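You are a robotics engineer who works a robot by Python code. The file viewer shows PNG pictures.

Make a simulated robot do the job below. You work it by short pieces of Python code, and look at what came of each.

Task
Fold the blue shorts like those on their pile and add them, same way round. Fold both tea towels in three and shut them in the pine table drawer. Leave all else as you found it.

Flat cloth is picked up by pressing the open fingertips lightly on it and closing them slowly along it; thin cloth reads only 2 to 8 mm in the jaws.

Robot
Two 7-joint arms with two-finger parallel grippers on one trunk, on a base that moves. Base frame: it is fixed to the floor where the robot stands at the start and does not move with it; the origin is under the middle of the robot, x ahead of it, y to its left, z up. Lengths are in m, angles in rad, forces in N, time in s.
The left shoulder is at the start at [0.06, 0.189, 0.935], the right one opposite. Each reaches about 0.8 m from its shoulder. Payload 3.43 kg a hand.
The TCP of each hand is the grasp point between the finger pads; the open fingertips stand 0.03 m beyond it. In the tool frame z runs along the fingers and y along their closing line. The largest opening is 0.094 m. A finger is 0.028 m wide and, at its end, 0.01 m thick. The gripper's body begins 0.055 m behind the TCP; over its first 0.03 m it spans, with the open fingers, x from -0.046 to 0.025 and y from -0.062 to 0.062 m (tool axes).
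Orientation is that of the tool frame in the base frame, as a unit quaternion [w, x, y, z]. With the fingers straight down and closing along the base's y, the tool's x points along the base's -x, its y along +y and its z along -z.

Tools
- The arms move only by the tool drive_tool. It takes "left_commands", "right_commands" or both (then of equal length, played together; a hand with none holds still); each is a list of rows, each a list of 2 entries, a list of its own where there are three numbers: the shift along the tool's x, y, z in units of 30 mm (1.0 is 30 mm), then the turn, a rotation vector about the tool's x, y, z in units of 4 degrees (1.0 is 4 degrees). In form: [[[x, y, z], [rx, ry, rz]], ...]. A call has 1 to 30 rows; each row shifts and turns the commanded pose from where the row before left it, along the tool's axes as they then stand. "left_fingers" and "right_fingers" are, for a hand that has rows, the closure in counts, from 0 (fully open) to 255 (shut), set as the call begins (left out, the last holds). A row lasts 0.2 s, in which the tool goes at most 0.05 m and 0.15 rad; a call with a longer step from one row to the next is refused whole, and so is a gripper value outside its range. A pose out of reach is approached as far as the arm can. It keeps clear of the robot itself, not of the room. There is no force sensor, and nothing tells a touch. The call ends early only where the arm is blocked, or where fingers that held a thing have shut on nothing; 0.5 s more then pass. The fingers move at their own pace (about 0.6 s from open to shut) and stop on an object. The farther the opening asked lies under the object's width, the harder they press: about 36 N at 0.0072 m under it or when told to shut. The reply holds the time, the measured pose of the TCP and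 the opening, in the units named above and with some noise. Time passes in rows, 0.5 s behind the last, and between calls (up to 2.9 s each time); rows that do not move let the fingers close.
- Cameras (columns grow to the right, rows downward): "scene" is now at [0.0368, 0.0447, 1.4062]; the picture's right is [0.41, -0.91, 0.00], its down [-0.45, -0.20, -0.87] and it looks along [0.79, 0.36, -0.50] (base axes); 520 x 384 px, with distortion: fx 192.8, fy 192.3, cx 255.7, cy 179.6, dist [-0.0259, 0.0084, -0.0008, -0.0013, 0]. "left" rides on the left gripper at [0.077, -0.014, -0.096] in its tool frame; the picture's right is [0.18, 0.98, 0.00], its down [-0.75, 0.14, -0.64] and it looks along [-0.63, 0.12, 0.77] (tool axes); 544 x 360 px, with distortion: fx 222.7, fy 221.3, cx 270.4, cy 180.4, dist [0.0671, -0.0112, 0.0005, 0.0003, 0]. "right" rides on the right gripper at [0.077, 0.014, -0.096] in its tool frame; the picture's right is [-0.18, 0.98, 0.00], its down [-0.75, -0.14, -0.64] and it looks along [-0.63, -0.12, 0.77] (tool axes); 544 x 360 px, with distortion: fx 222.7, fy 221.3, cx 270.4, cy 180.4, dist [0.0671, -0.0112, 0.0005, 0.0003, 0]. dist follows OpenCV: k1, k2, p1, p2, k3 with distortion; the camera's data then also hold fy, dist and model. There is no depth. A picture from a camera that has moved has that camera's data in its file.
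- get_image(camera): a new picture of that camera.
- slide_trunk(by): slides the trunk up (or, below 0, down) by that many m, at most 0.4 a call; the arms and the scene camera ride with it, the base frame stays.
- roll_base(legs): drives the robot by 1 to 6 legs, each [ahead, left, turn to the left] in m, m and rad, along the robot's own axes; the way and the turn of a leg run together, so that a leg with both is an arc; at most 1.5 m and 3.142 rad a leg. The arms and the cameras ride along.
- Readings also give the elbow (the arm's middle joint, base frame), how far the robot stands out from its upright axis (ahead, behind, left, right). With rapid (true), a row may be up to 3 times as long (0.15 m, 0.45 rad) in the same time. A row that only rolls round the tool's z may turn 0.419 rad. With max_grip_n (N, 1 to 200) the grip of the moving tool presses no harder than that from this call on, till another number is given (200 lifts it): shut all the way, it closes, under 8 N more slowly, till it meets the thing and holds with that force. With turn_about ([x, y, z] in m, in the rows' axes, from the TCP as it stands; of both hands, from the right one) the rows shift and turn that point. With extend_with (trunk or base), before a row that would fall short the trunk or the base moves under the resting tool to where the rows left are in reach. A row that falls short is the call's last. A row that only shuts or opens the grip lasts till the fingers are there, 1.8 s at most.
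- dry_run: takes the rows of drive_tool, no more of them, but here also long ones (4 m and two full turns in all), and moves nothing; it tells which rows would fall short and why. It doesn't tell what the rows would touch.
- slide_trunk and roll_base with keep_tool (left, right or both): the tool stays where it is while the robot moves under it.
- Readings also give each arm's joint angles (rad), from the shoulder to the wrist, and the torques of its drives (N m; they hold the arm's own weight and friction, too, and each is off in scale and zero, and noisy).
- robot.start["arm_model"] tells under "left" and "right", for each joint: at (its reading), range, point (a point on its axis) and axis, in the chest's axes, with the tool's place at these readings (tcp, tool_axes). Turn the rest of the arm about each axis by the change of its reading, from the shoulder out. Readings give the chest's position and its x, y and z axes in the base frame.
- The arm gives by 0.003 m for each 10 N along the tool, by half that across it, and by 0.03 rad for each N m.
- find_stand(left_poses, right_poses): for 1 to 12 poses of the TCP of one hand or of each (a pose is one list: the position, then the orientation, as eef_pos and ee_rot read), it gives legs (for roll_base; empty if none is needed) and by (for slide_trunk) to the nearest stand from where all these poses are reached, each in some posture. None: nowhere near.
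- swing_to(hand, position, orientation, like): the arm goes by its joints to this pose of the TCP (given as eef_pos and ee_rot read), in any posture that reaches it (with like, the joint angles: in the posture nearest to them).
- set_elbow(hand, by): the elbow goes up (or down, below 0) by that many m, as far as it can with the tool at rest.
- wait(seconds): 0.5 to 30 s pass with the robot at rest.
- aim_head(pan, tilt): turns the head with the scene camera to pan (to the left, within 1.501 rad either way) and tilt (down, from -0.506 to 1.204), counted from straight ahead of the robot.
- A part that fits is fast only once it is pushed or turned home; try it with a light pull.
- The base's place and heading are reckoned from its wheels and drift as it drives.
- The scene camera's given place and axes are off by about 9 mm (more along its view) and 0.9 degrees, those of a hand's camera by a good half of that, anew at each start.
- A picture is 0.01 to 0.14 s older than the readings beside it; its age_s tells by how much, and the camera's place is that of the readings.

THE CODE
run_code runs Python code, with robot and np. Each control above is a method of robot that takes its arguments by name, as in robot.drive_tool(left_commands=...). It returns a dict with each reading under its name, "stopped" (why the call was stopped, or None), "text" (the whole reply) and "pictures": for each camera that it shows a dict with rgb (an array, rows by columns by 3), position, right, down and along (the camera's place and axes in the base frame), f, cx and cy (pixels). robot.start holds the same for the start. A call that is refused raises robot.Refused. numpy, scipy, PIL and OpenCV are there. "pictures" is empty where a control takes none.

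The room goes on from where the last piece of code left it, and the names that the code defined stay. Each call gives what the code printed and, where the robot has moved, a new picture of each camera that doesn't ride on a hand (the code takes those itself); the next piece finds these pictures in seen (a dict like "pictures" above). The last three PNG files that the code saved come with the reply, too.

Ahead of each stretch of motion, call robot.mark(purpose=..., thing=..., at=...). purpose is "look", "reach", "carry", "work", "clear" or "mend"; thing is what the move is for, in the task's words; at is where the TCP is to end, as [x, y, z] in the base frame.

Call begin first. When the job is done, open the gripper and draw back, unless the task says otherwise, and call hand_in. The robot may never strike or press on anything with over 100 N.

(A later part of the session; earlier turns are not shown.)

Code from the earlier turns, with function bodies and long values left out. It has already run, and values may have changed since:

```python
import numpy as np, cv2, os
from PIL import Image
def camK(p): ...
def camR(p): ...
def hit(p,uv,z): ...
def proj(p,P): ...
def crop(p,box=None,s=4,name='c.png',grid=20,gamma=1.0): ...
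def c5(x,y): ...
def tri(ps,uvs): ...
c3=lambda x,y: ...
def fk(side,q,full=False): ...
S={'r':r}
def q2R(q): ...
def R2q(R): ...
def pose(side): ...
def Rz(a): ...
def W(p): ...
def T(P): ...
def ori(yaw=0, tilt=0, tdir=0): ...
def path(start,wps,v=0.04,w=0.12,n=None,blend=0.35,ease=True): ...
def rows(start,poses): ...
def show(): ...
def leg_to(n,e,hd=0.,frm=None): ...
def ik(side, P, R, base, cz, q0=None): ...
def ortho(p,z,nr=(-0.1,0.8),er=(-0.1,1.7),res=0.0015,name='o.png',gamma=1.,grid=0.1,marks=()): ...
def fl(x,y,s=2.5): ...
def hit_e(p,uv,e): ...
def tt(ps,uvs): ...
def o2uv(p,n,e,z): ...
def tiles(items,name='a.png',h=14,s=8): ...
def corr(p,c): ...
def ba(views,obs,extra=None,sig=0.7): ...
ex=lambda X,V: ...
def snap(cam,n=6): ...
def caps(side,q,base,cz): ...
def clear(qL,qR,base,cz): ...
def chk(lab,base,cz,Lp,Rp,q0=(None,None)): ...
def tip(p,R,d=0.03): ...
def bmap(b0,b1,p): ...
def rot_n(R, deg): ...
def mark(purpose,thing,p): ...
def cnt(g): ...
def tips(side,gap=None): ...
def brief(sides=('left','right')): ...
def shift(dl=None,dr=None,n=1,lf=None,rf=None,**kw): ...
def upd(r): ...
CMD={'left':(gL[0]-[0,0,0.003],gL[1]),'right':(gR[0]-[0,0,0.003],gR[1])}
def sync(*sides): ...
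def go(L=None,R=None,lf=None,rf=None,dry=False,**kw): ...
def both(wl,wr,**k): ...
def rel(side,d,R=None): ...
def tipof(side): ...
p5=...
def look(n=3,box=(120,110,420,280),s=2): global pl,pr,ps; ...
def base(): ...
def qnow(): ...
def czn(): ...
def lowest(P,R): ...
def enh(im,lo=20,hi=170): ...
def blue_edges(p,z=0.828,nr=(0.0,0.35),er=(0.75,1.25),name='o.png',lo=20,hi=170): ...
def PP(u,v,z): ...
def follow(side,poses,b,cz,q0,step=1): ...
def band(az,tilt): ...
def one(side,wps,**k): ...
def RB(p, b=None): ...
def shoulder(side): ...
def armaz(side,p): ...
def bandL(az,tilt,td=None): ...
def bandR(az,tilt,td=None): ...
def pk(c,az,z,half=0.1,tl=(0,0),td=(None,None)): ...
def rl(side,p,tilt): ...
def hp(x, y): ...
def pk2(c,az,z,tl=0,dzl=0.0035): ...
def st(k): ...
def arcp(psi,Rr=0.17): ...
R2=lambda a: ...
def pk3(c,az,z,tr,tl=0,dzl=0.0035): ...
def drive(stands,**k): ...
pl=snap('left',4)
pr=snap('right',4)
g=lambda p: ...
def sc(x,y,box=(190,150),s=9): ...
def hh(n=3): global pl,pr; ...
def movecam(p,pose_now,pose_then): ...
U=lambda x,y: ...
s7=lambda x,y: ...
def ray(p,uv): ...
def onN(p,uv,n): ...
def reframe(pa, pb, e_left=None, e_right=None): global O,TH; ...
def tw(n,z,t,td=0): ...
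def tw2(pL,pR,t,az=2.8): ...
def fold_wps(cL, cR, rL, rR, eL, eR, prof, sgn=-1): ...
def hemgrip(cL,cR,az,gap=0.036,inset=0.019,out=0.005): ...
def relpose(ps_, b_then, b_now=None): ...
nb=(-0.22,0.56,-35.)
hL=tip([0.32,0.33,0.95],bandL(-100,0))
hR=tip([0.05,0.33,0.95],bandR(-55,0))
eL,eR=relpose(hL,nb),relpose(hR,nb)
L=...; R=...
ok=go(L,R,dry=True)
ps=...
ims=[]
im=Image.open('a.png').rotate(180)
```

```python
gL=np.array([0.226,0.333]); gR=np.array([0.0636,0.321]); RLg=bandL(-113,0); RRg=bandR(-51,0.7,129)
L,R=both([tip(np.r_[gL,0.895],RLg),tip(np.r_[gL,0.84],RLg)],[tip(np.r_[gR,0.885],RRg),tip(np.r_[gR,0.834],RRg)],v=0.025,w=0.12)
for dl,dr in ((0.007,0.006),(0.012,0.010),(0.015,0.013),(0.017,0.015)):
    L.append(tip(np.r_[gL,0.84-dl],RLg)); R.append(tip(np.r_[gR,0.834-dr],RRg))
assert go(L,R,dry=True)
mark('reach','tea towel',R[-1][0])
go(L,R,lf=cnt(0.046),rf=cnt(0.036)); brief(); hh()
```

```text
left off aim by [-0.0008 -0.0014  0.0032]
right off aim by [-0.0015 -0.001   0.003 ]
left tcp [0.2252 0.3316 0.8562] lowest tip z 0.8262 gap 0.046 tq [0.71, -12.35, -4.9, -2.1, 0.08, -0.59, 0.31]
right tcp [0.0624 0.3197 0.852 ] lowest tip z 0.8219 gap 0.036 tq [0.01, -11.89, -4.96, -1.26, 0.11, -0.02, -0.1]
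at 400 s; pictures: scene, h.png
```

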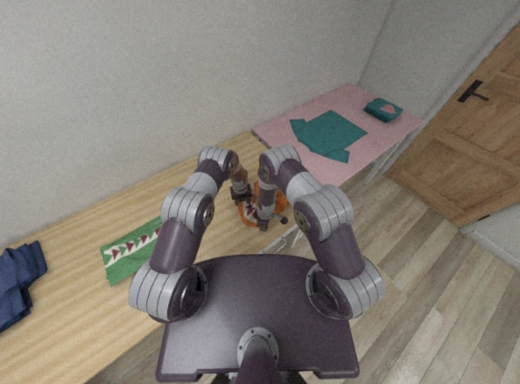

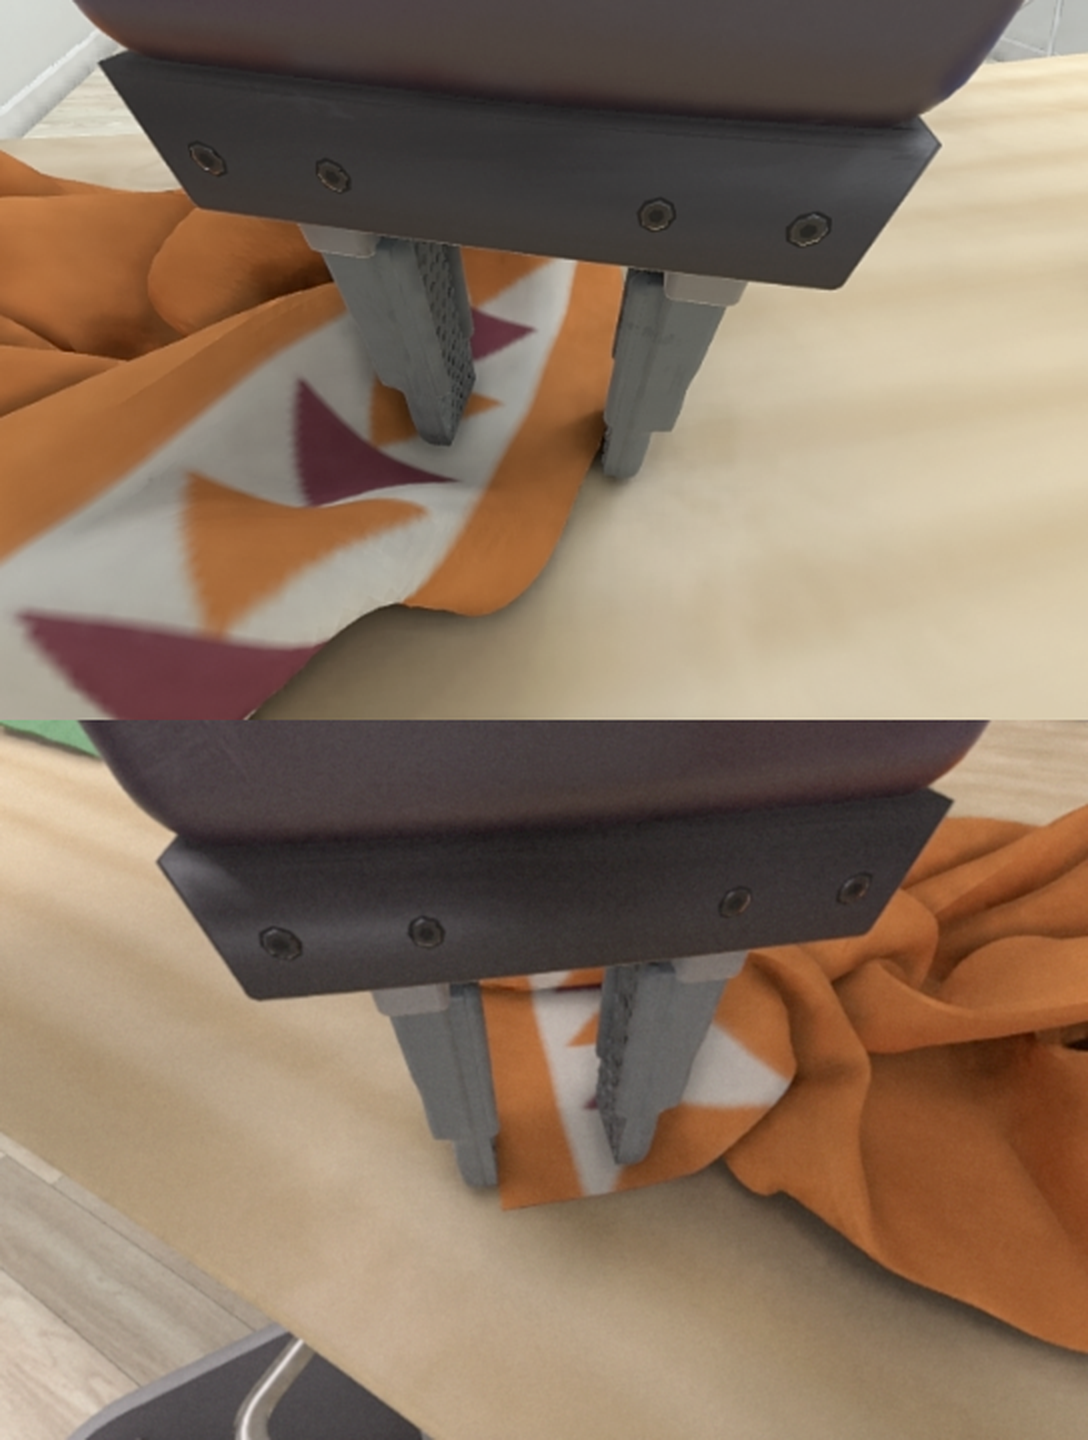

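```python
go([CMD['left']]*4,[CMD['right']]*4,lf=255,rf=255,max_grip_n=7.8)
go([CMD['left']]*2,[CMD['right']]*2,lf=255,rf=255,max_grip_n=32); brief()
if S['r']['left_finger_gap']>0.001 and S['r']['right_finger_gap']>0.001:
    w=[(tip([0.228,0.336,0.85],RLg),tip([0.064,0.322,0.835],RRg)),(tip([0.255,0.365,0.92],bandL(-100,0)),tip([0.075,0.33,0.86],bandR(-62,0))),(tip([0.285,0.39,0.985],bandL(-90,0)),tip([0.09,0.34,0.89],bandR(-70,0)))]
    L,R=both([a[0] for a in w],[a[1] for a in w],v=0.03,w=0.1)
    assert go(L,R,dry=True)
    mark('work','tea towel',L[-1][0])
    go(L,R); brief()
hh(); ps=snap('scene',6); crop(ps,(200,140,320,250),10,'a.png',gamma=0.9)
```

```text
left off aim by [-0.0006 -0.0019  0.0031]
right off aim by [-0.0007 -0.0014  0.0031]
left off aim by [-0.0008 -0.0018  0.0031]
right off aim by [-0.0005 -0.0015  0.0031]
left tcp [0.2252 0.3312 0.8561] lowest tip z 0.8260 gap 0.0026 tq [0.59, -11.93, -4.3, -1.8, 0.03, -0.32, 0.33]
right tcp [0.0633 0.3192 0.8521] lowest tip z 0.8220 gap 0.002 tq [-0.46, -11.9, -5.55, -0.89, 0.02, -0.14, -0.08]
left tcp [0.2837 0.3885 1.0146] lowest tip z 0.9845 gap 0.0024 tq [1.13, -15.14, -8.22, -3.71, -0.02, -0.25, 0.28]
right tcp [0.0895 0.3375 0.9206] lowest tip z 0.8906 gap 0.0018 tq [0.34, -14.15, -7.64, -2.07, -0.01, 0.06, 0.02]
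at 408 s; pictures: scene, h.png, a.png
```

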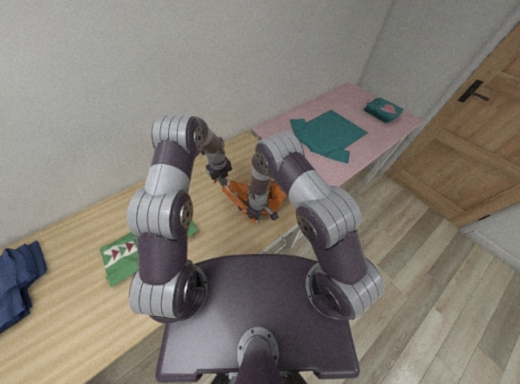

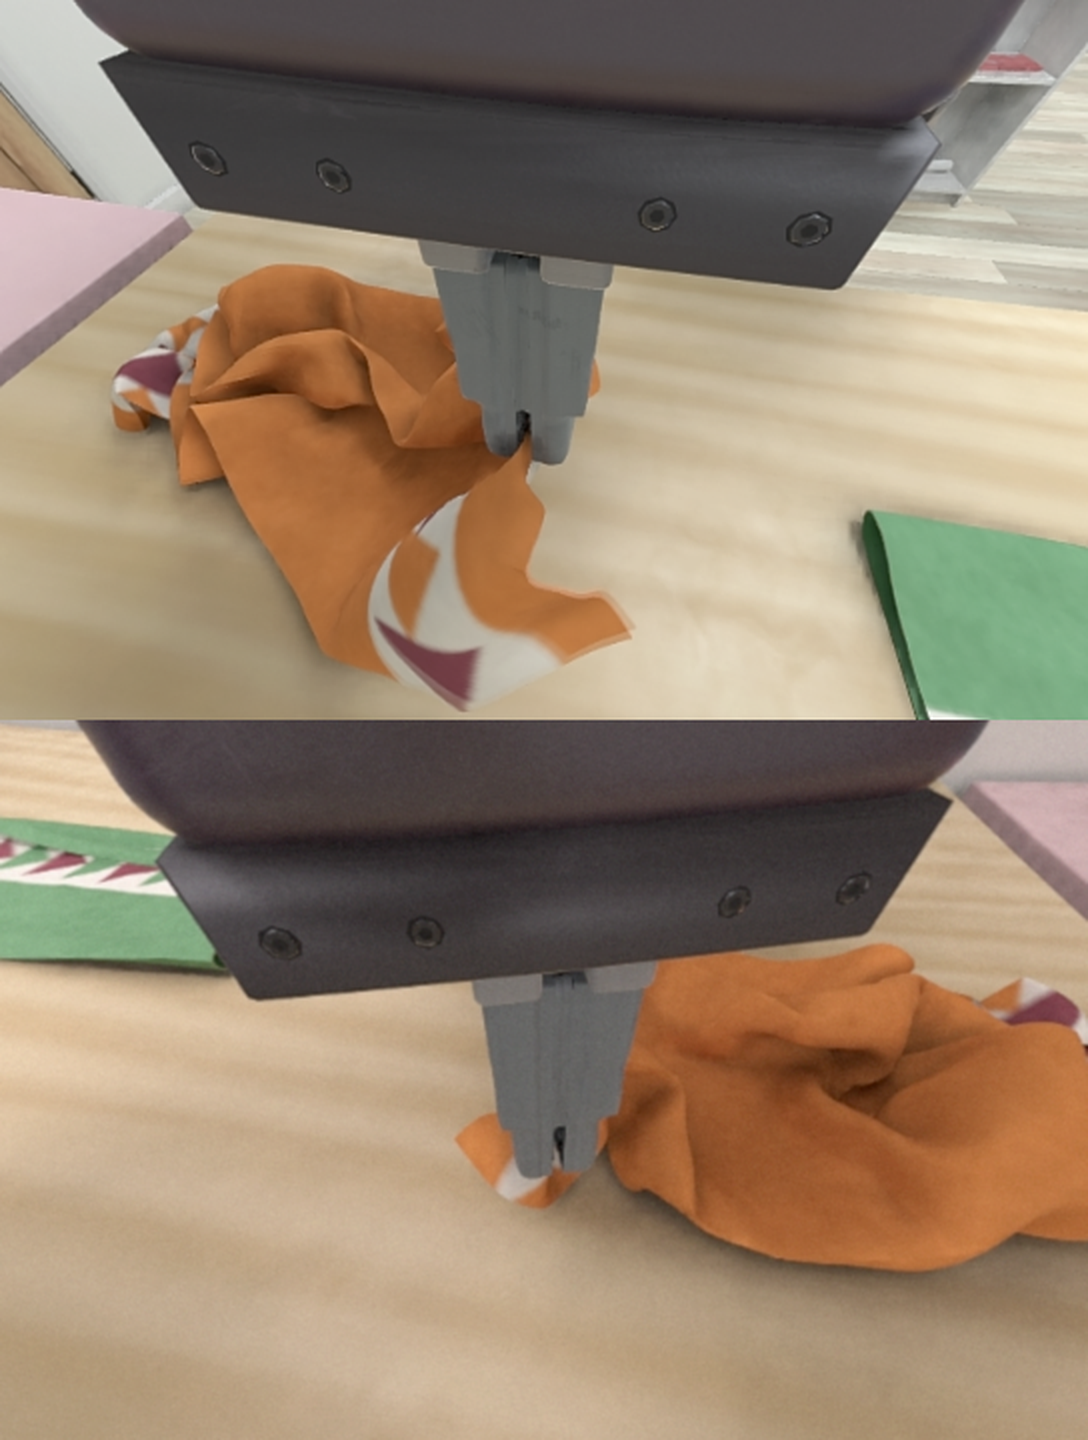

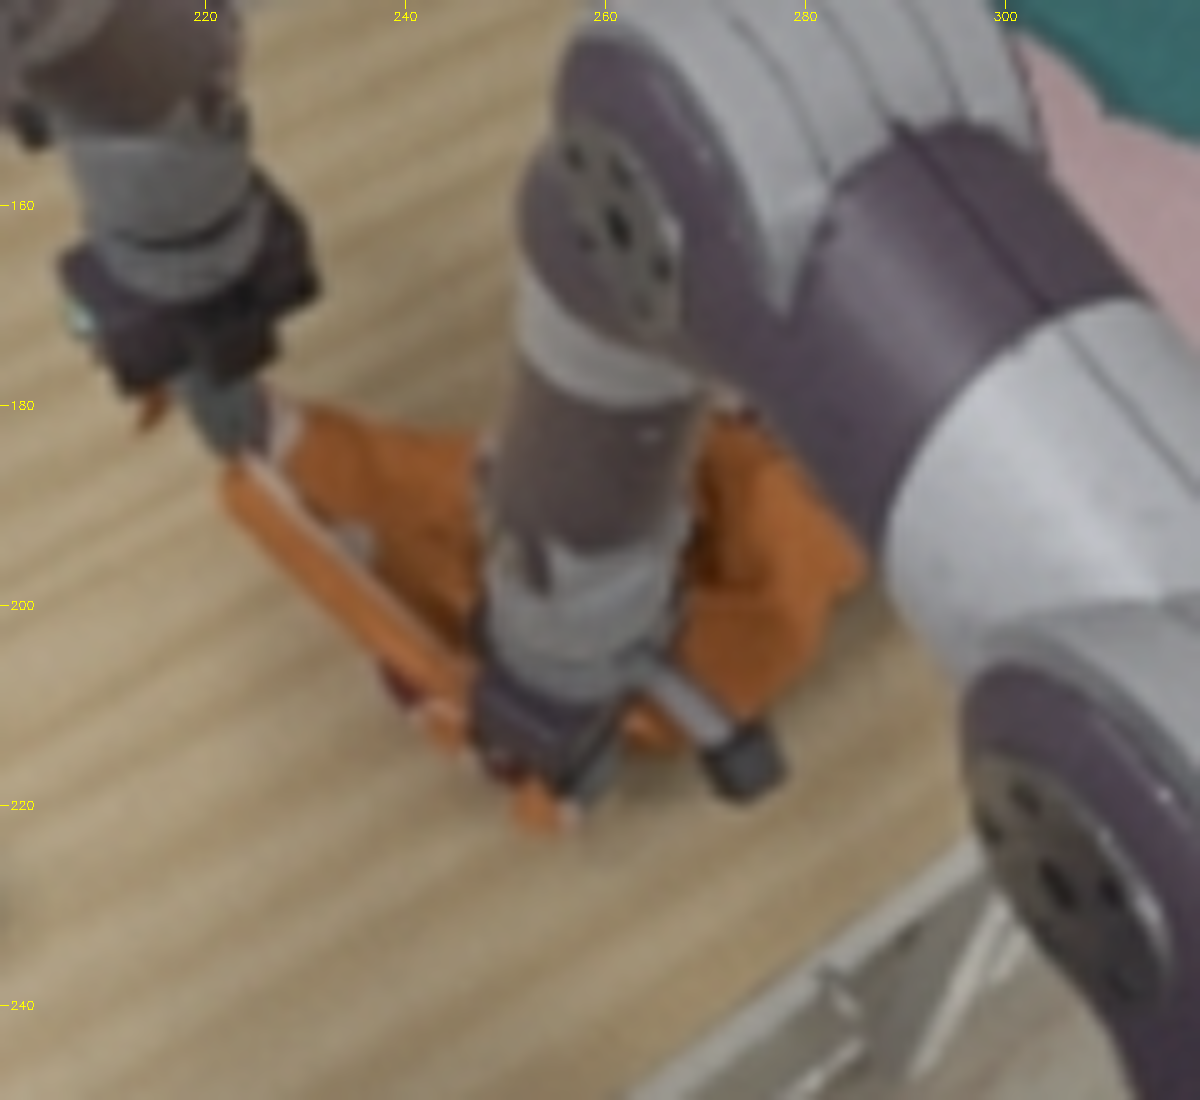

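```python
w=[(tip([0.285,0.395,0.90],bandL(-90,0)),tip([0.085,0.355,0.875],bandR(-75,0))),(tip([0.262,0.408,0.834],bandL(-90,0)),tip([0.065,0.375,0.86],bandR(-80,0)))]
L,R=both([a[0] for a in w],[a[1] for a in w],v=0.03,w=0.1)
assert go(L,R,dry=True)
mark('work','tea towel',L[-1][0])
go(L,R); brief(); hh()
```

```text
left tcp [0.2611 0.4066 0.8644] lowest tip z 0.8343 gap 0.0024 tq [0.69, -14.73, -6.74, -2.45, 0.06, -0.15, 0.33]
right tcp [0.0644 0.3729 0.8906] lowest tip z 0.8606 gap 0.0018 tq [0.08, -14.3, -7.17, -1.86, 0.09, -0.01, -0.11]
at 411 s; pictures: scene, h.png
```

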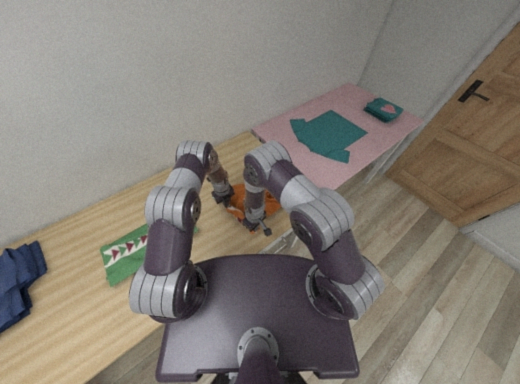

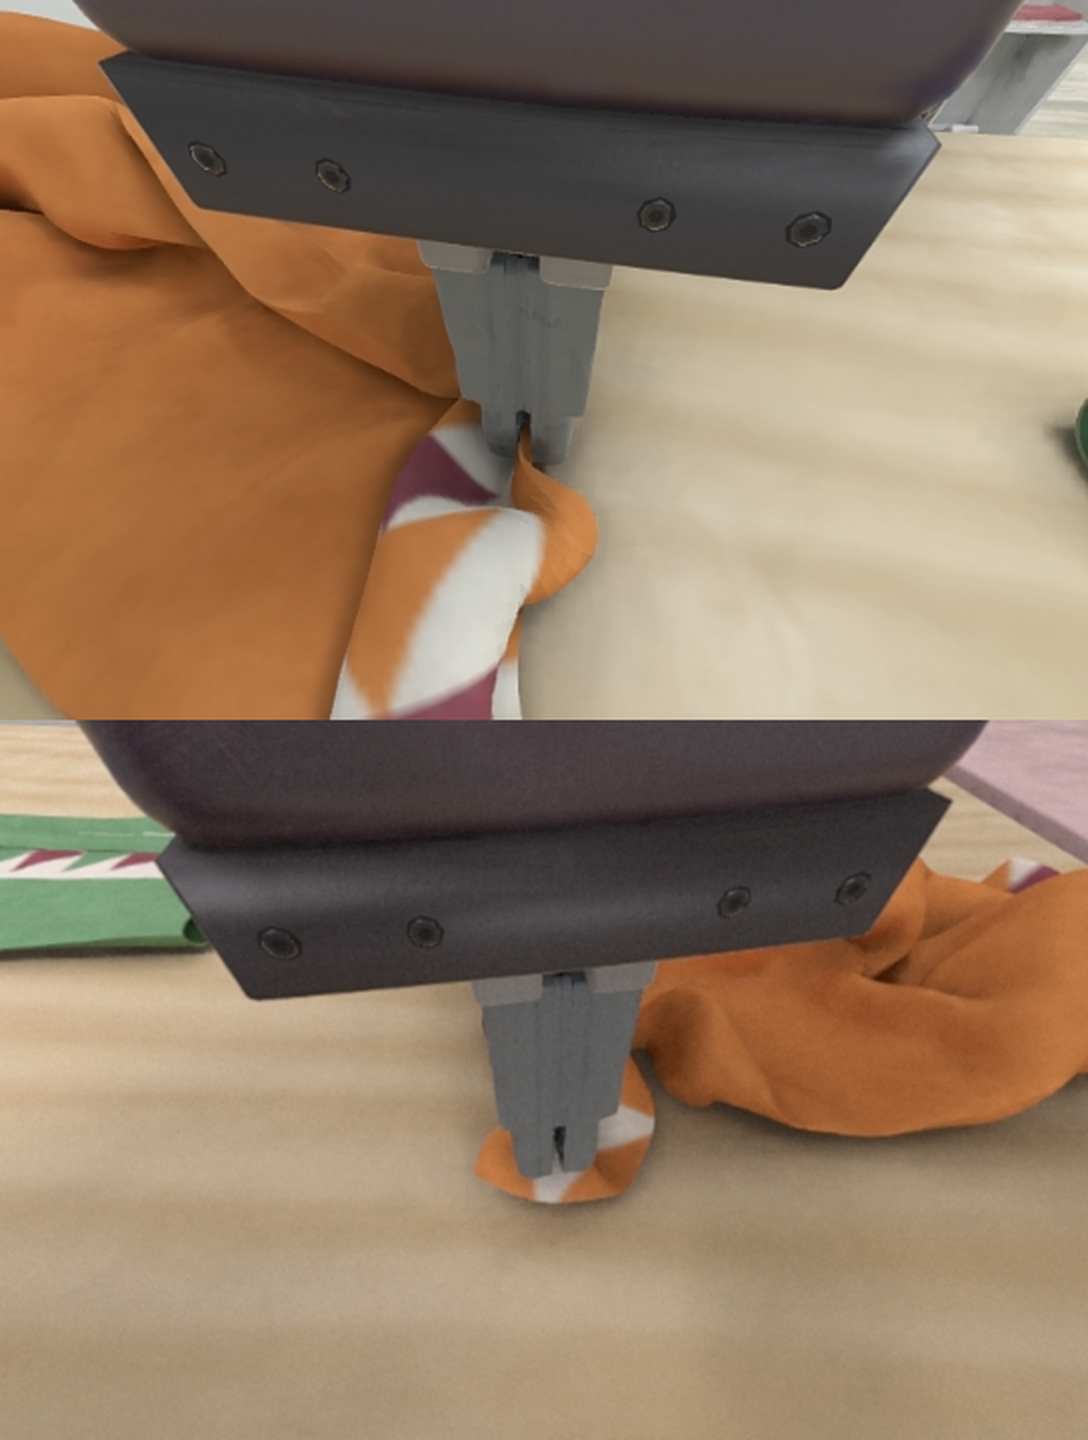

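```python
mark('mend','tea towel',W([0.235,0.365,0.865]))
w=[(tip([0.275,0.425,0.935],bandL(-90,0)),tip([0.075,0.38,0.88],bandR(-80,0)))]
L,R=both([a[0] for a in w],[a[1] for a in w],v=0.035,w=0.1)
go(L,R); hh(2); ps=snap('scene',4); crop(ps,(200,140,320,250),10,'a.png',gamma=0.9)
```

```text
at 413 s; pictures: scene, h.png, a.png
```

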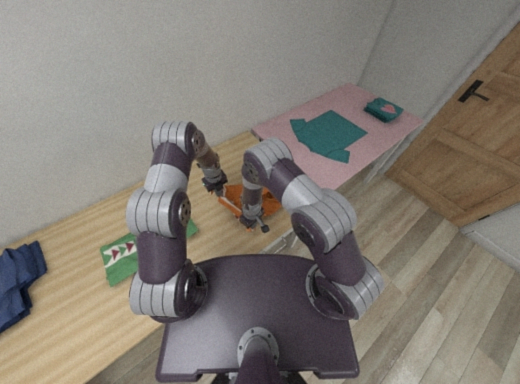

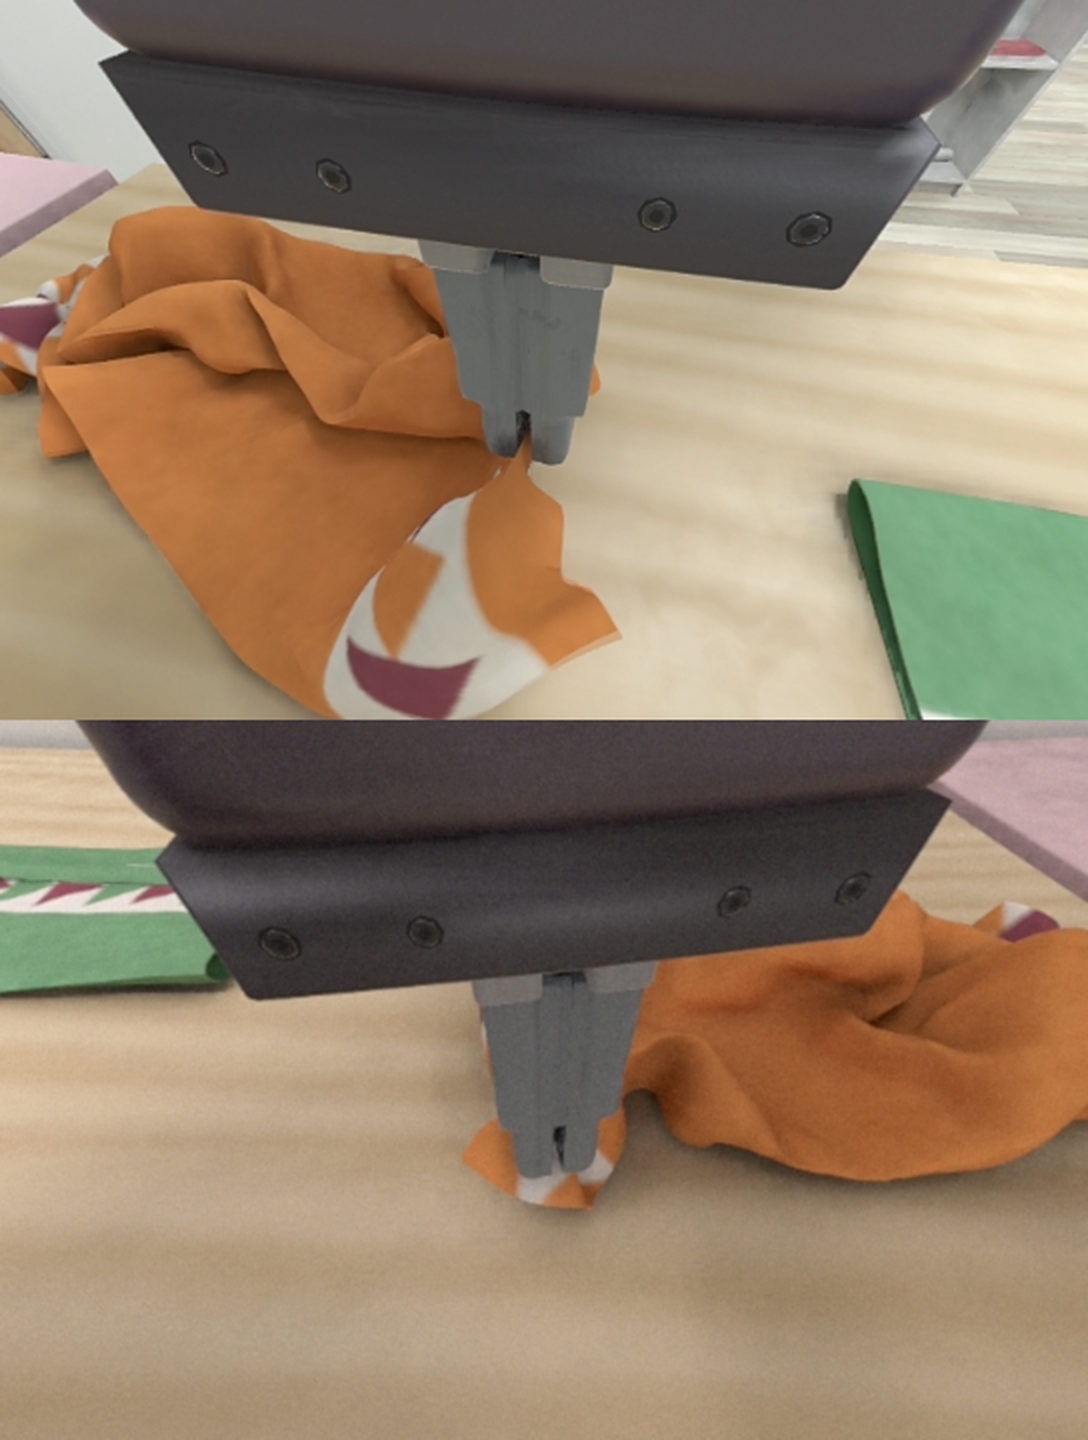

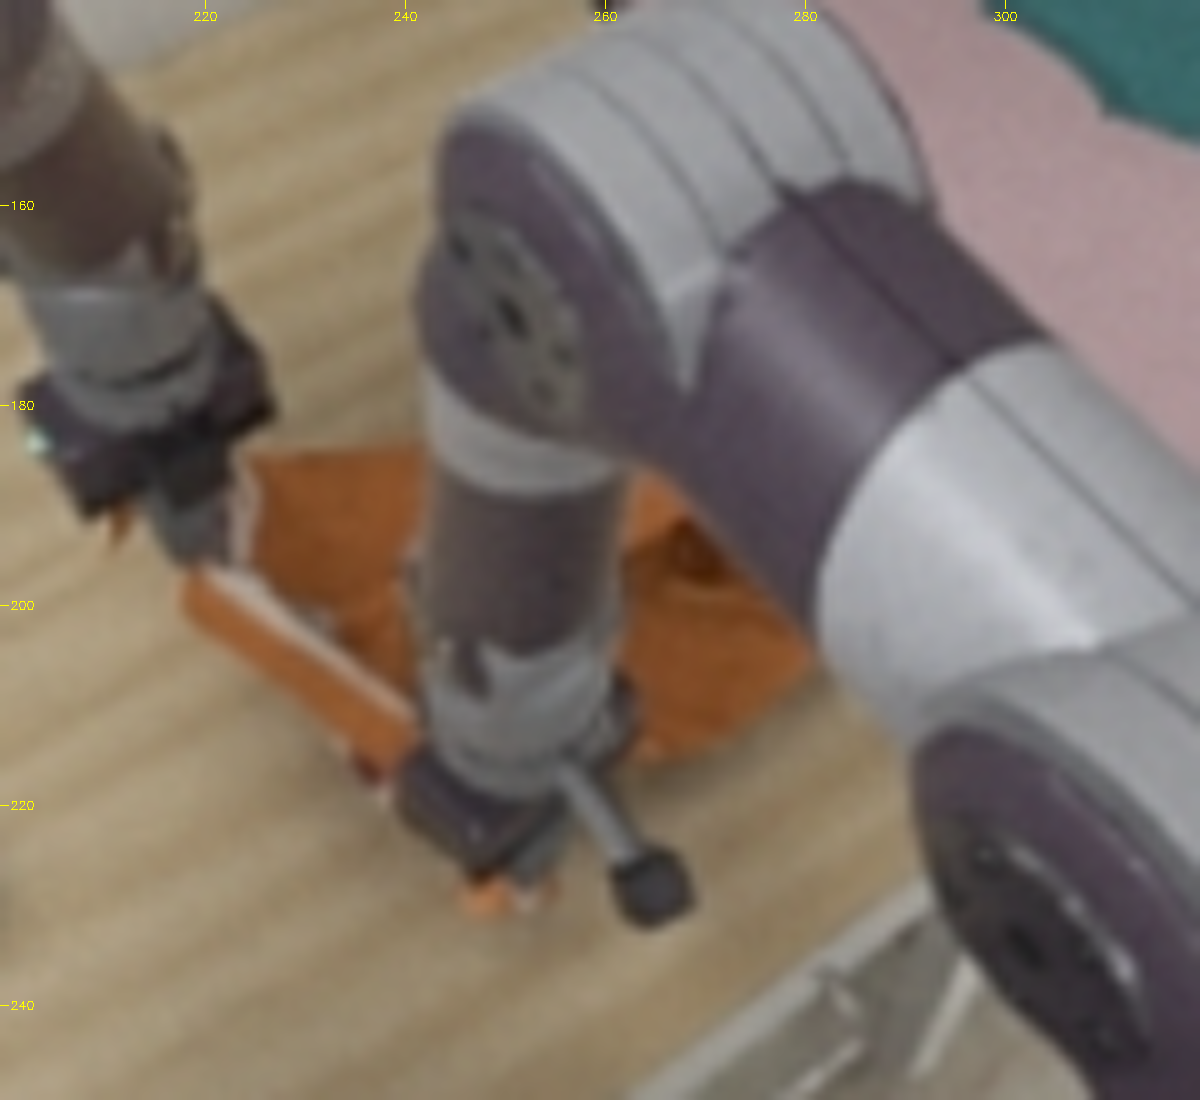

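```python
X,e=tt([pl,ps],[U(622,637),sc(103,562,(200,140),10)]); print(X,e,tipof('left'),X-tipof('left'))
```

```text
[0.3168 0.4578 0.8946] [1.95 0.24] [0.275 0.425 0.935] [ 0.0418  0.0328 -0.0404]
at 413 s; pictures: none, as the robot has not moved
```

```python
w=[(tip([0.288,0.435,0.875],bandL(-90,0)),tip([0.08,0.385,0.875],bandR(-80,0))),(tip([0.262,0.412,0.852],bandL(-90,0)),tip([0.06,0.37,0.87],bandR(-80,0))),(tip([0.232,0.388,0.836],bandL(-90,0)),tip([0.035,0.355,0.865],bandR(-80,0)))]
L,R=both([a[0] for a in w],[a[1] for a in w],v=0.018,w=0.1)
assert go(L,R,dry=True)
go(L,R); brief(); hh(2); ps=snap('scene',4); crop(ps,(200,140,320,250),10,'a.png',gamma=0.9)
```

```text
left tcp [0.2311 0.3861 0.8664] lowest tip z 0.8363 gap 0.0024 tq [1.0, -15.21, -6.61, -2.23, 0.16, -0.2, 0.27]
right tcp [0.0347 0.3534 0.8948] lowest tip z 0.8648 gap 0.0018 tq [0.27, -14.04, -7.19, -0.95, 0.0, -0.06, -0.02]
at 416 s; pictures: scene, h.png, a.png
```

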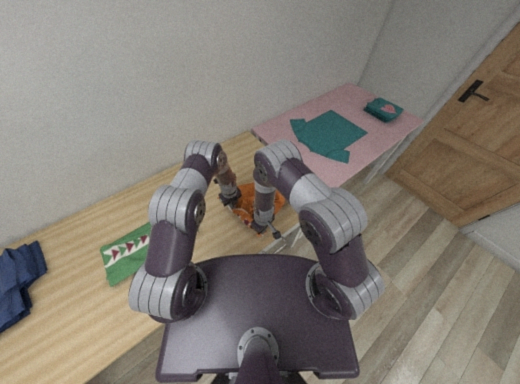

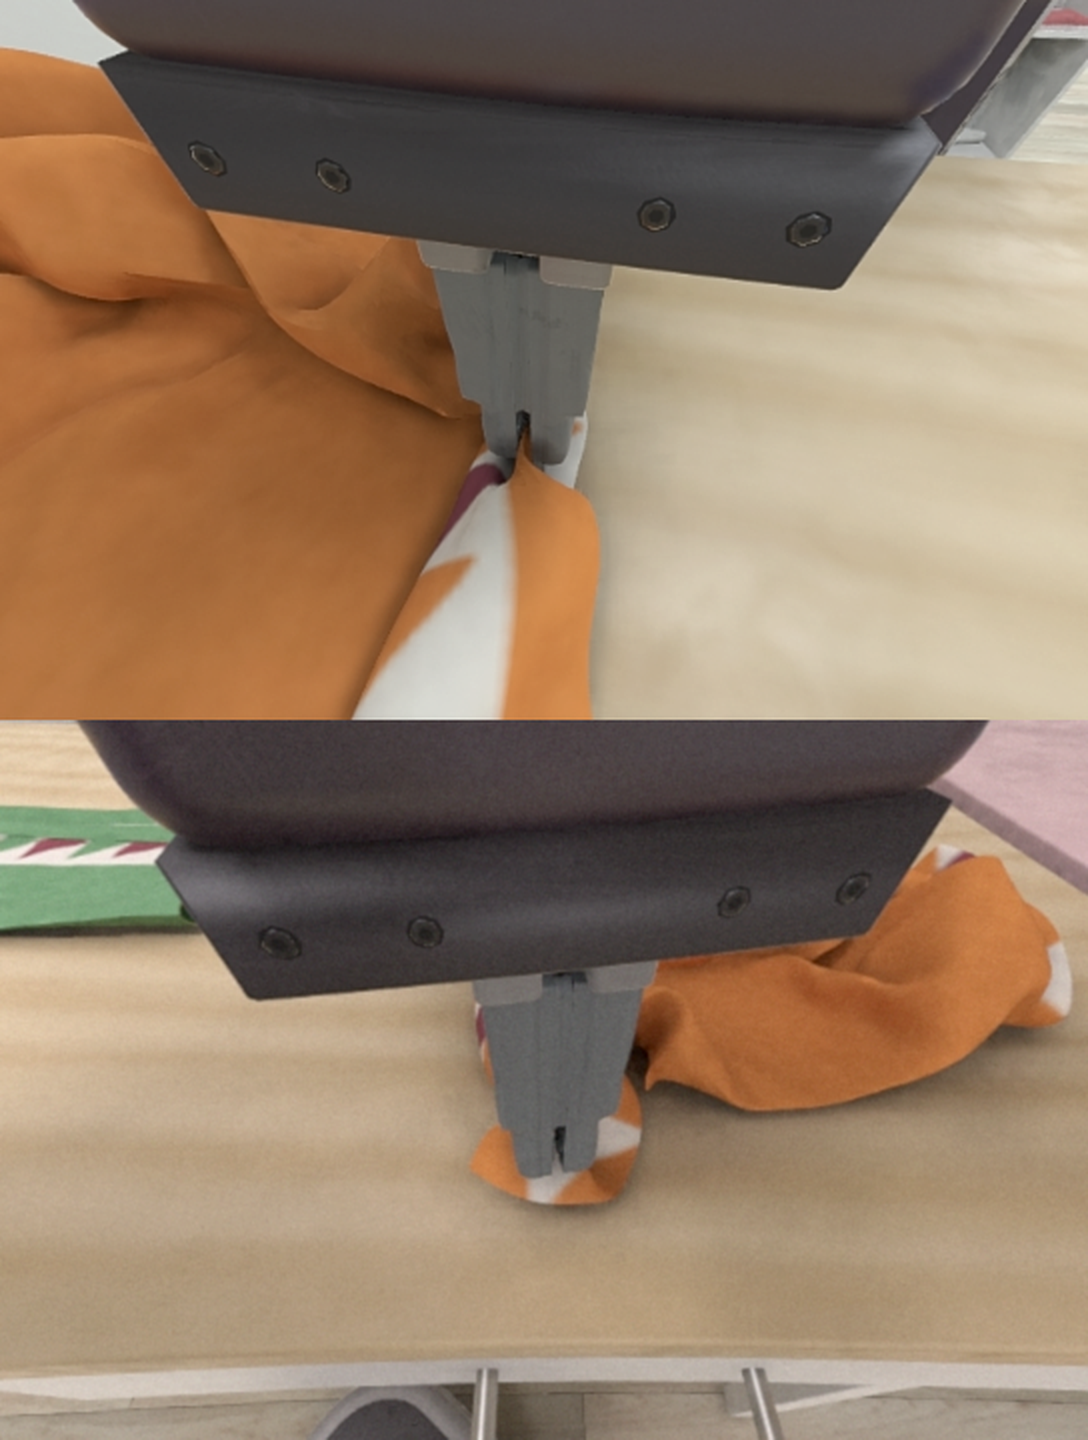

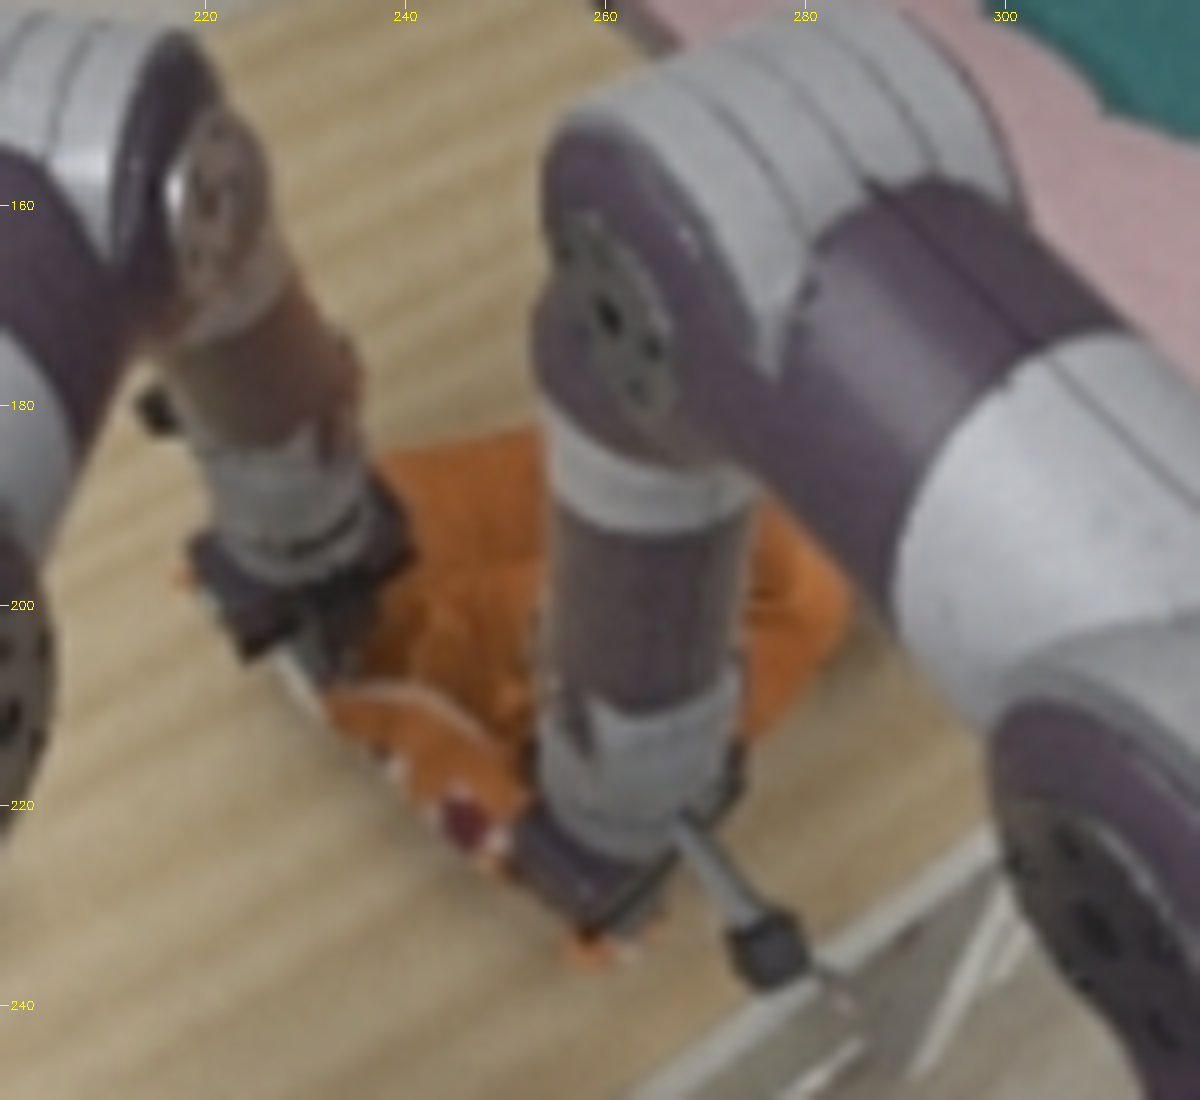

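```python
mark('reach','tea towel',W([0.32,0.405,0.915]))
go([CMD['left']]*2,None,lf=cnt(0.04))
L=one('left',[tip([0.24,0.39,0.875],bandL(-90,0)),tip([0.28,0.40,0.893],bandL(-90,0)),tip([0.32,0.405,0.885],bandL(-90,0))],v=0.03)
go(L,None); brief(); hh(2); ortho(pl,0.828,(0.15,0.42),(0.22,0.52),0.0004,'o.png',0.95,0.05);
```

```text
left tcp [0.319  0.4035 0.9149] lowest tip z 0.8848 gap 0.0404 tq [0.55, -16.27, -7.58, -3.21, -0.01, -0.24, 0.33]
right tcp [0.0349 0.3536 0.8949] lowest tip z 0.8649 gap 0.0018 tq [-0.14, -13.43, -6.78, -1.13, 0.09, -0.08, 0.0]
at 419 s; pictures: scene, h.png, o.png
```

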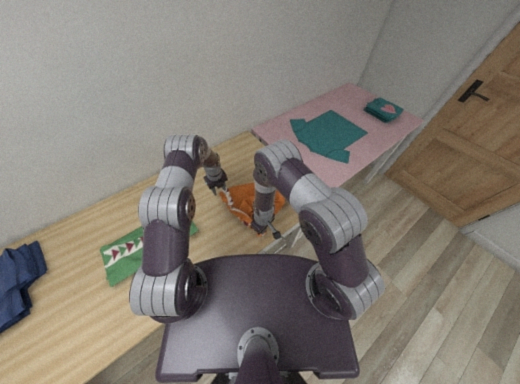

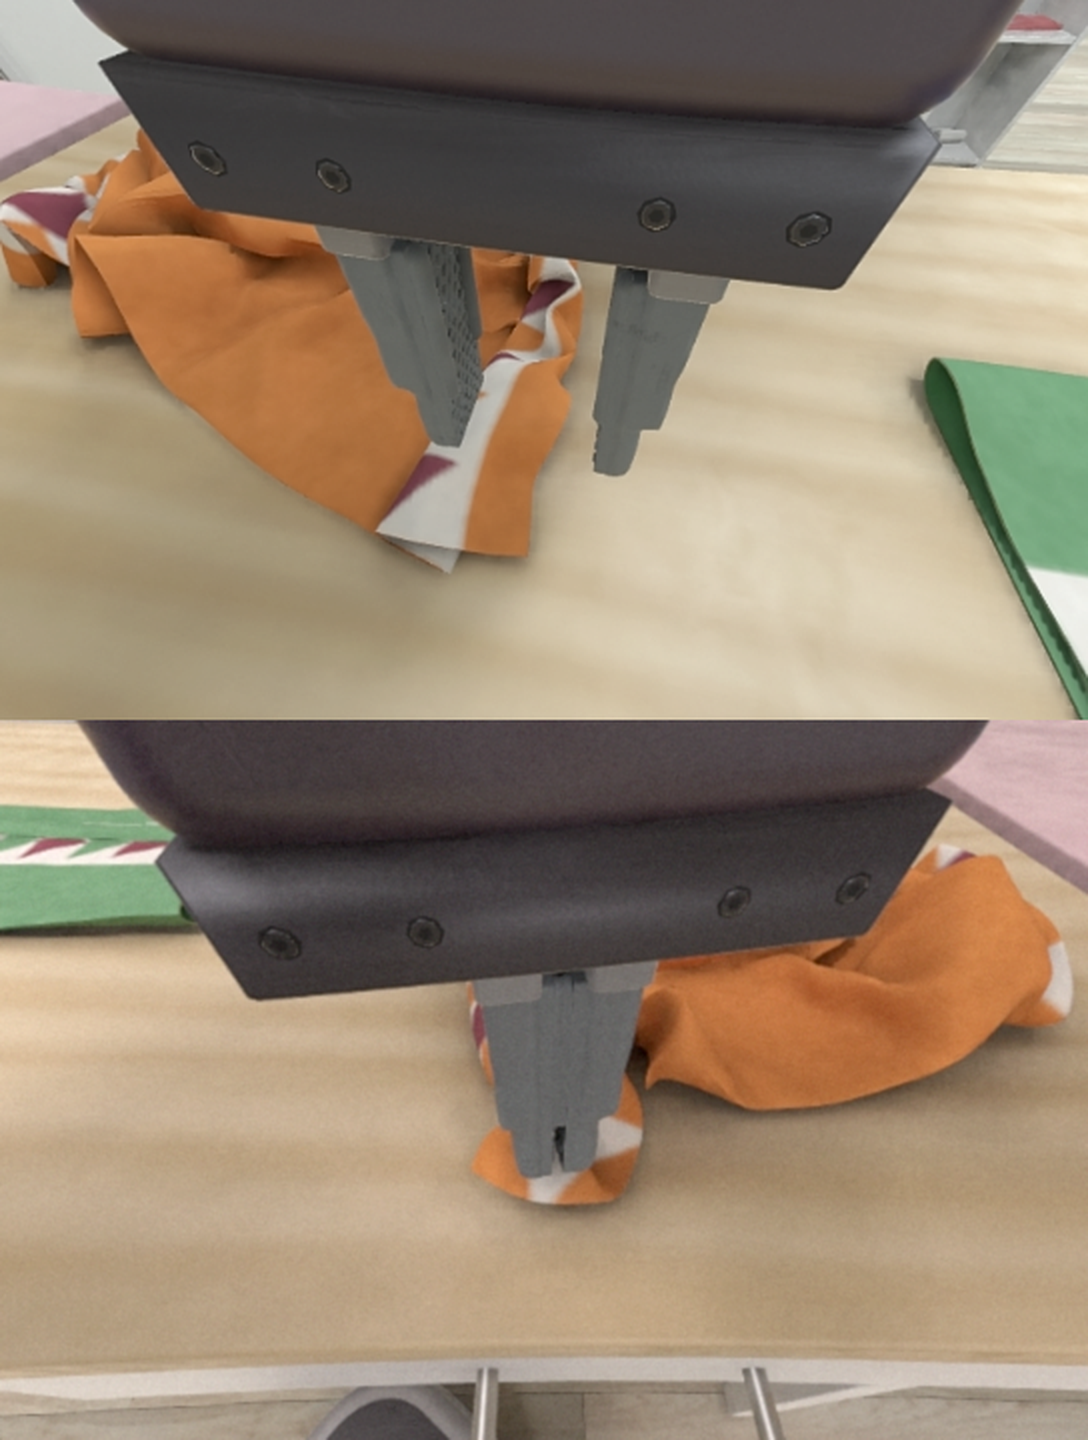

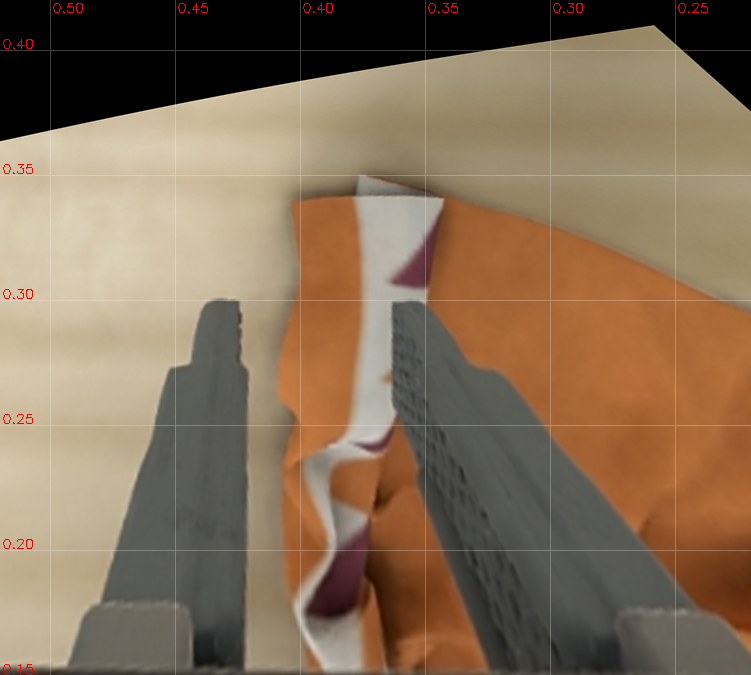

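```python
gL=np.array([0.321,0.3915]); RLg=bandL(-90,1,-90)
L=one('left',[tip(np.r_[gL,0.855],RLg),tip(np.r_[gL,0.838],RLg)],v=0.018)+[tip(np.r_[gL,z],RLg) for z in (0.832,0.828,0.825,0.823)]
mark('reach','tea towel',L[-1][0])
go(L,None,lf=cnt(0.033)); brief(); hh(2); Image.open('h.png').crop((0,0,1088,720)).save('a.png')
go([CMD['left']]*4,None,lf=255,max_grip_n=7.8)
go([CMD['left']]*2,None,lf=255,max_grip_n=32); brief(); hh(2)
```

```text
left off aim by [-0.0007 -0.0025  0.0046]
left tcp [0.3203 0.3895 0.8576] lowest tip z 0.8272 gap 0.0332 tq [0.97, -12.23, -4.35, -1.89, 0.09, -0.51, 0.25]
right tcp [0.0339 0.354  0.8952] lowest tip z 0.8652 gap 0.0018 tq [0.57, -13.18, -7.23, -1.6, 0.02, 0.04, -0.1]
left off aim by [ 0.0003 -0.004   0.0047]
left off aim by [ 0.0005 -0.0043  0.0047]
left tcp [0.3215 0.3877 0.8577] lowest tip z 0.8276 gap 0.0026 tq [1.1, -10.81, -3.34, -1.26, -0.04, 0.16, 0.25]
right tcp [0.0342 0.3535 0.8951] lowest tip z 0.8651 gap 0.0018 tq [0.27, -13.12, -7.03, -1.63, 0.04, 0.01, -0.07]
at 425 s; pictures: scene, a.png, h.png
```

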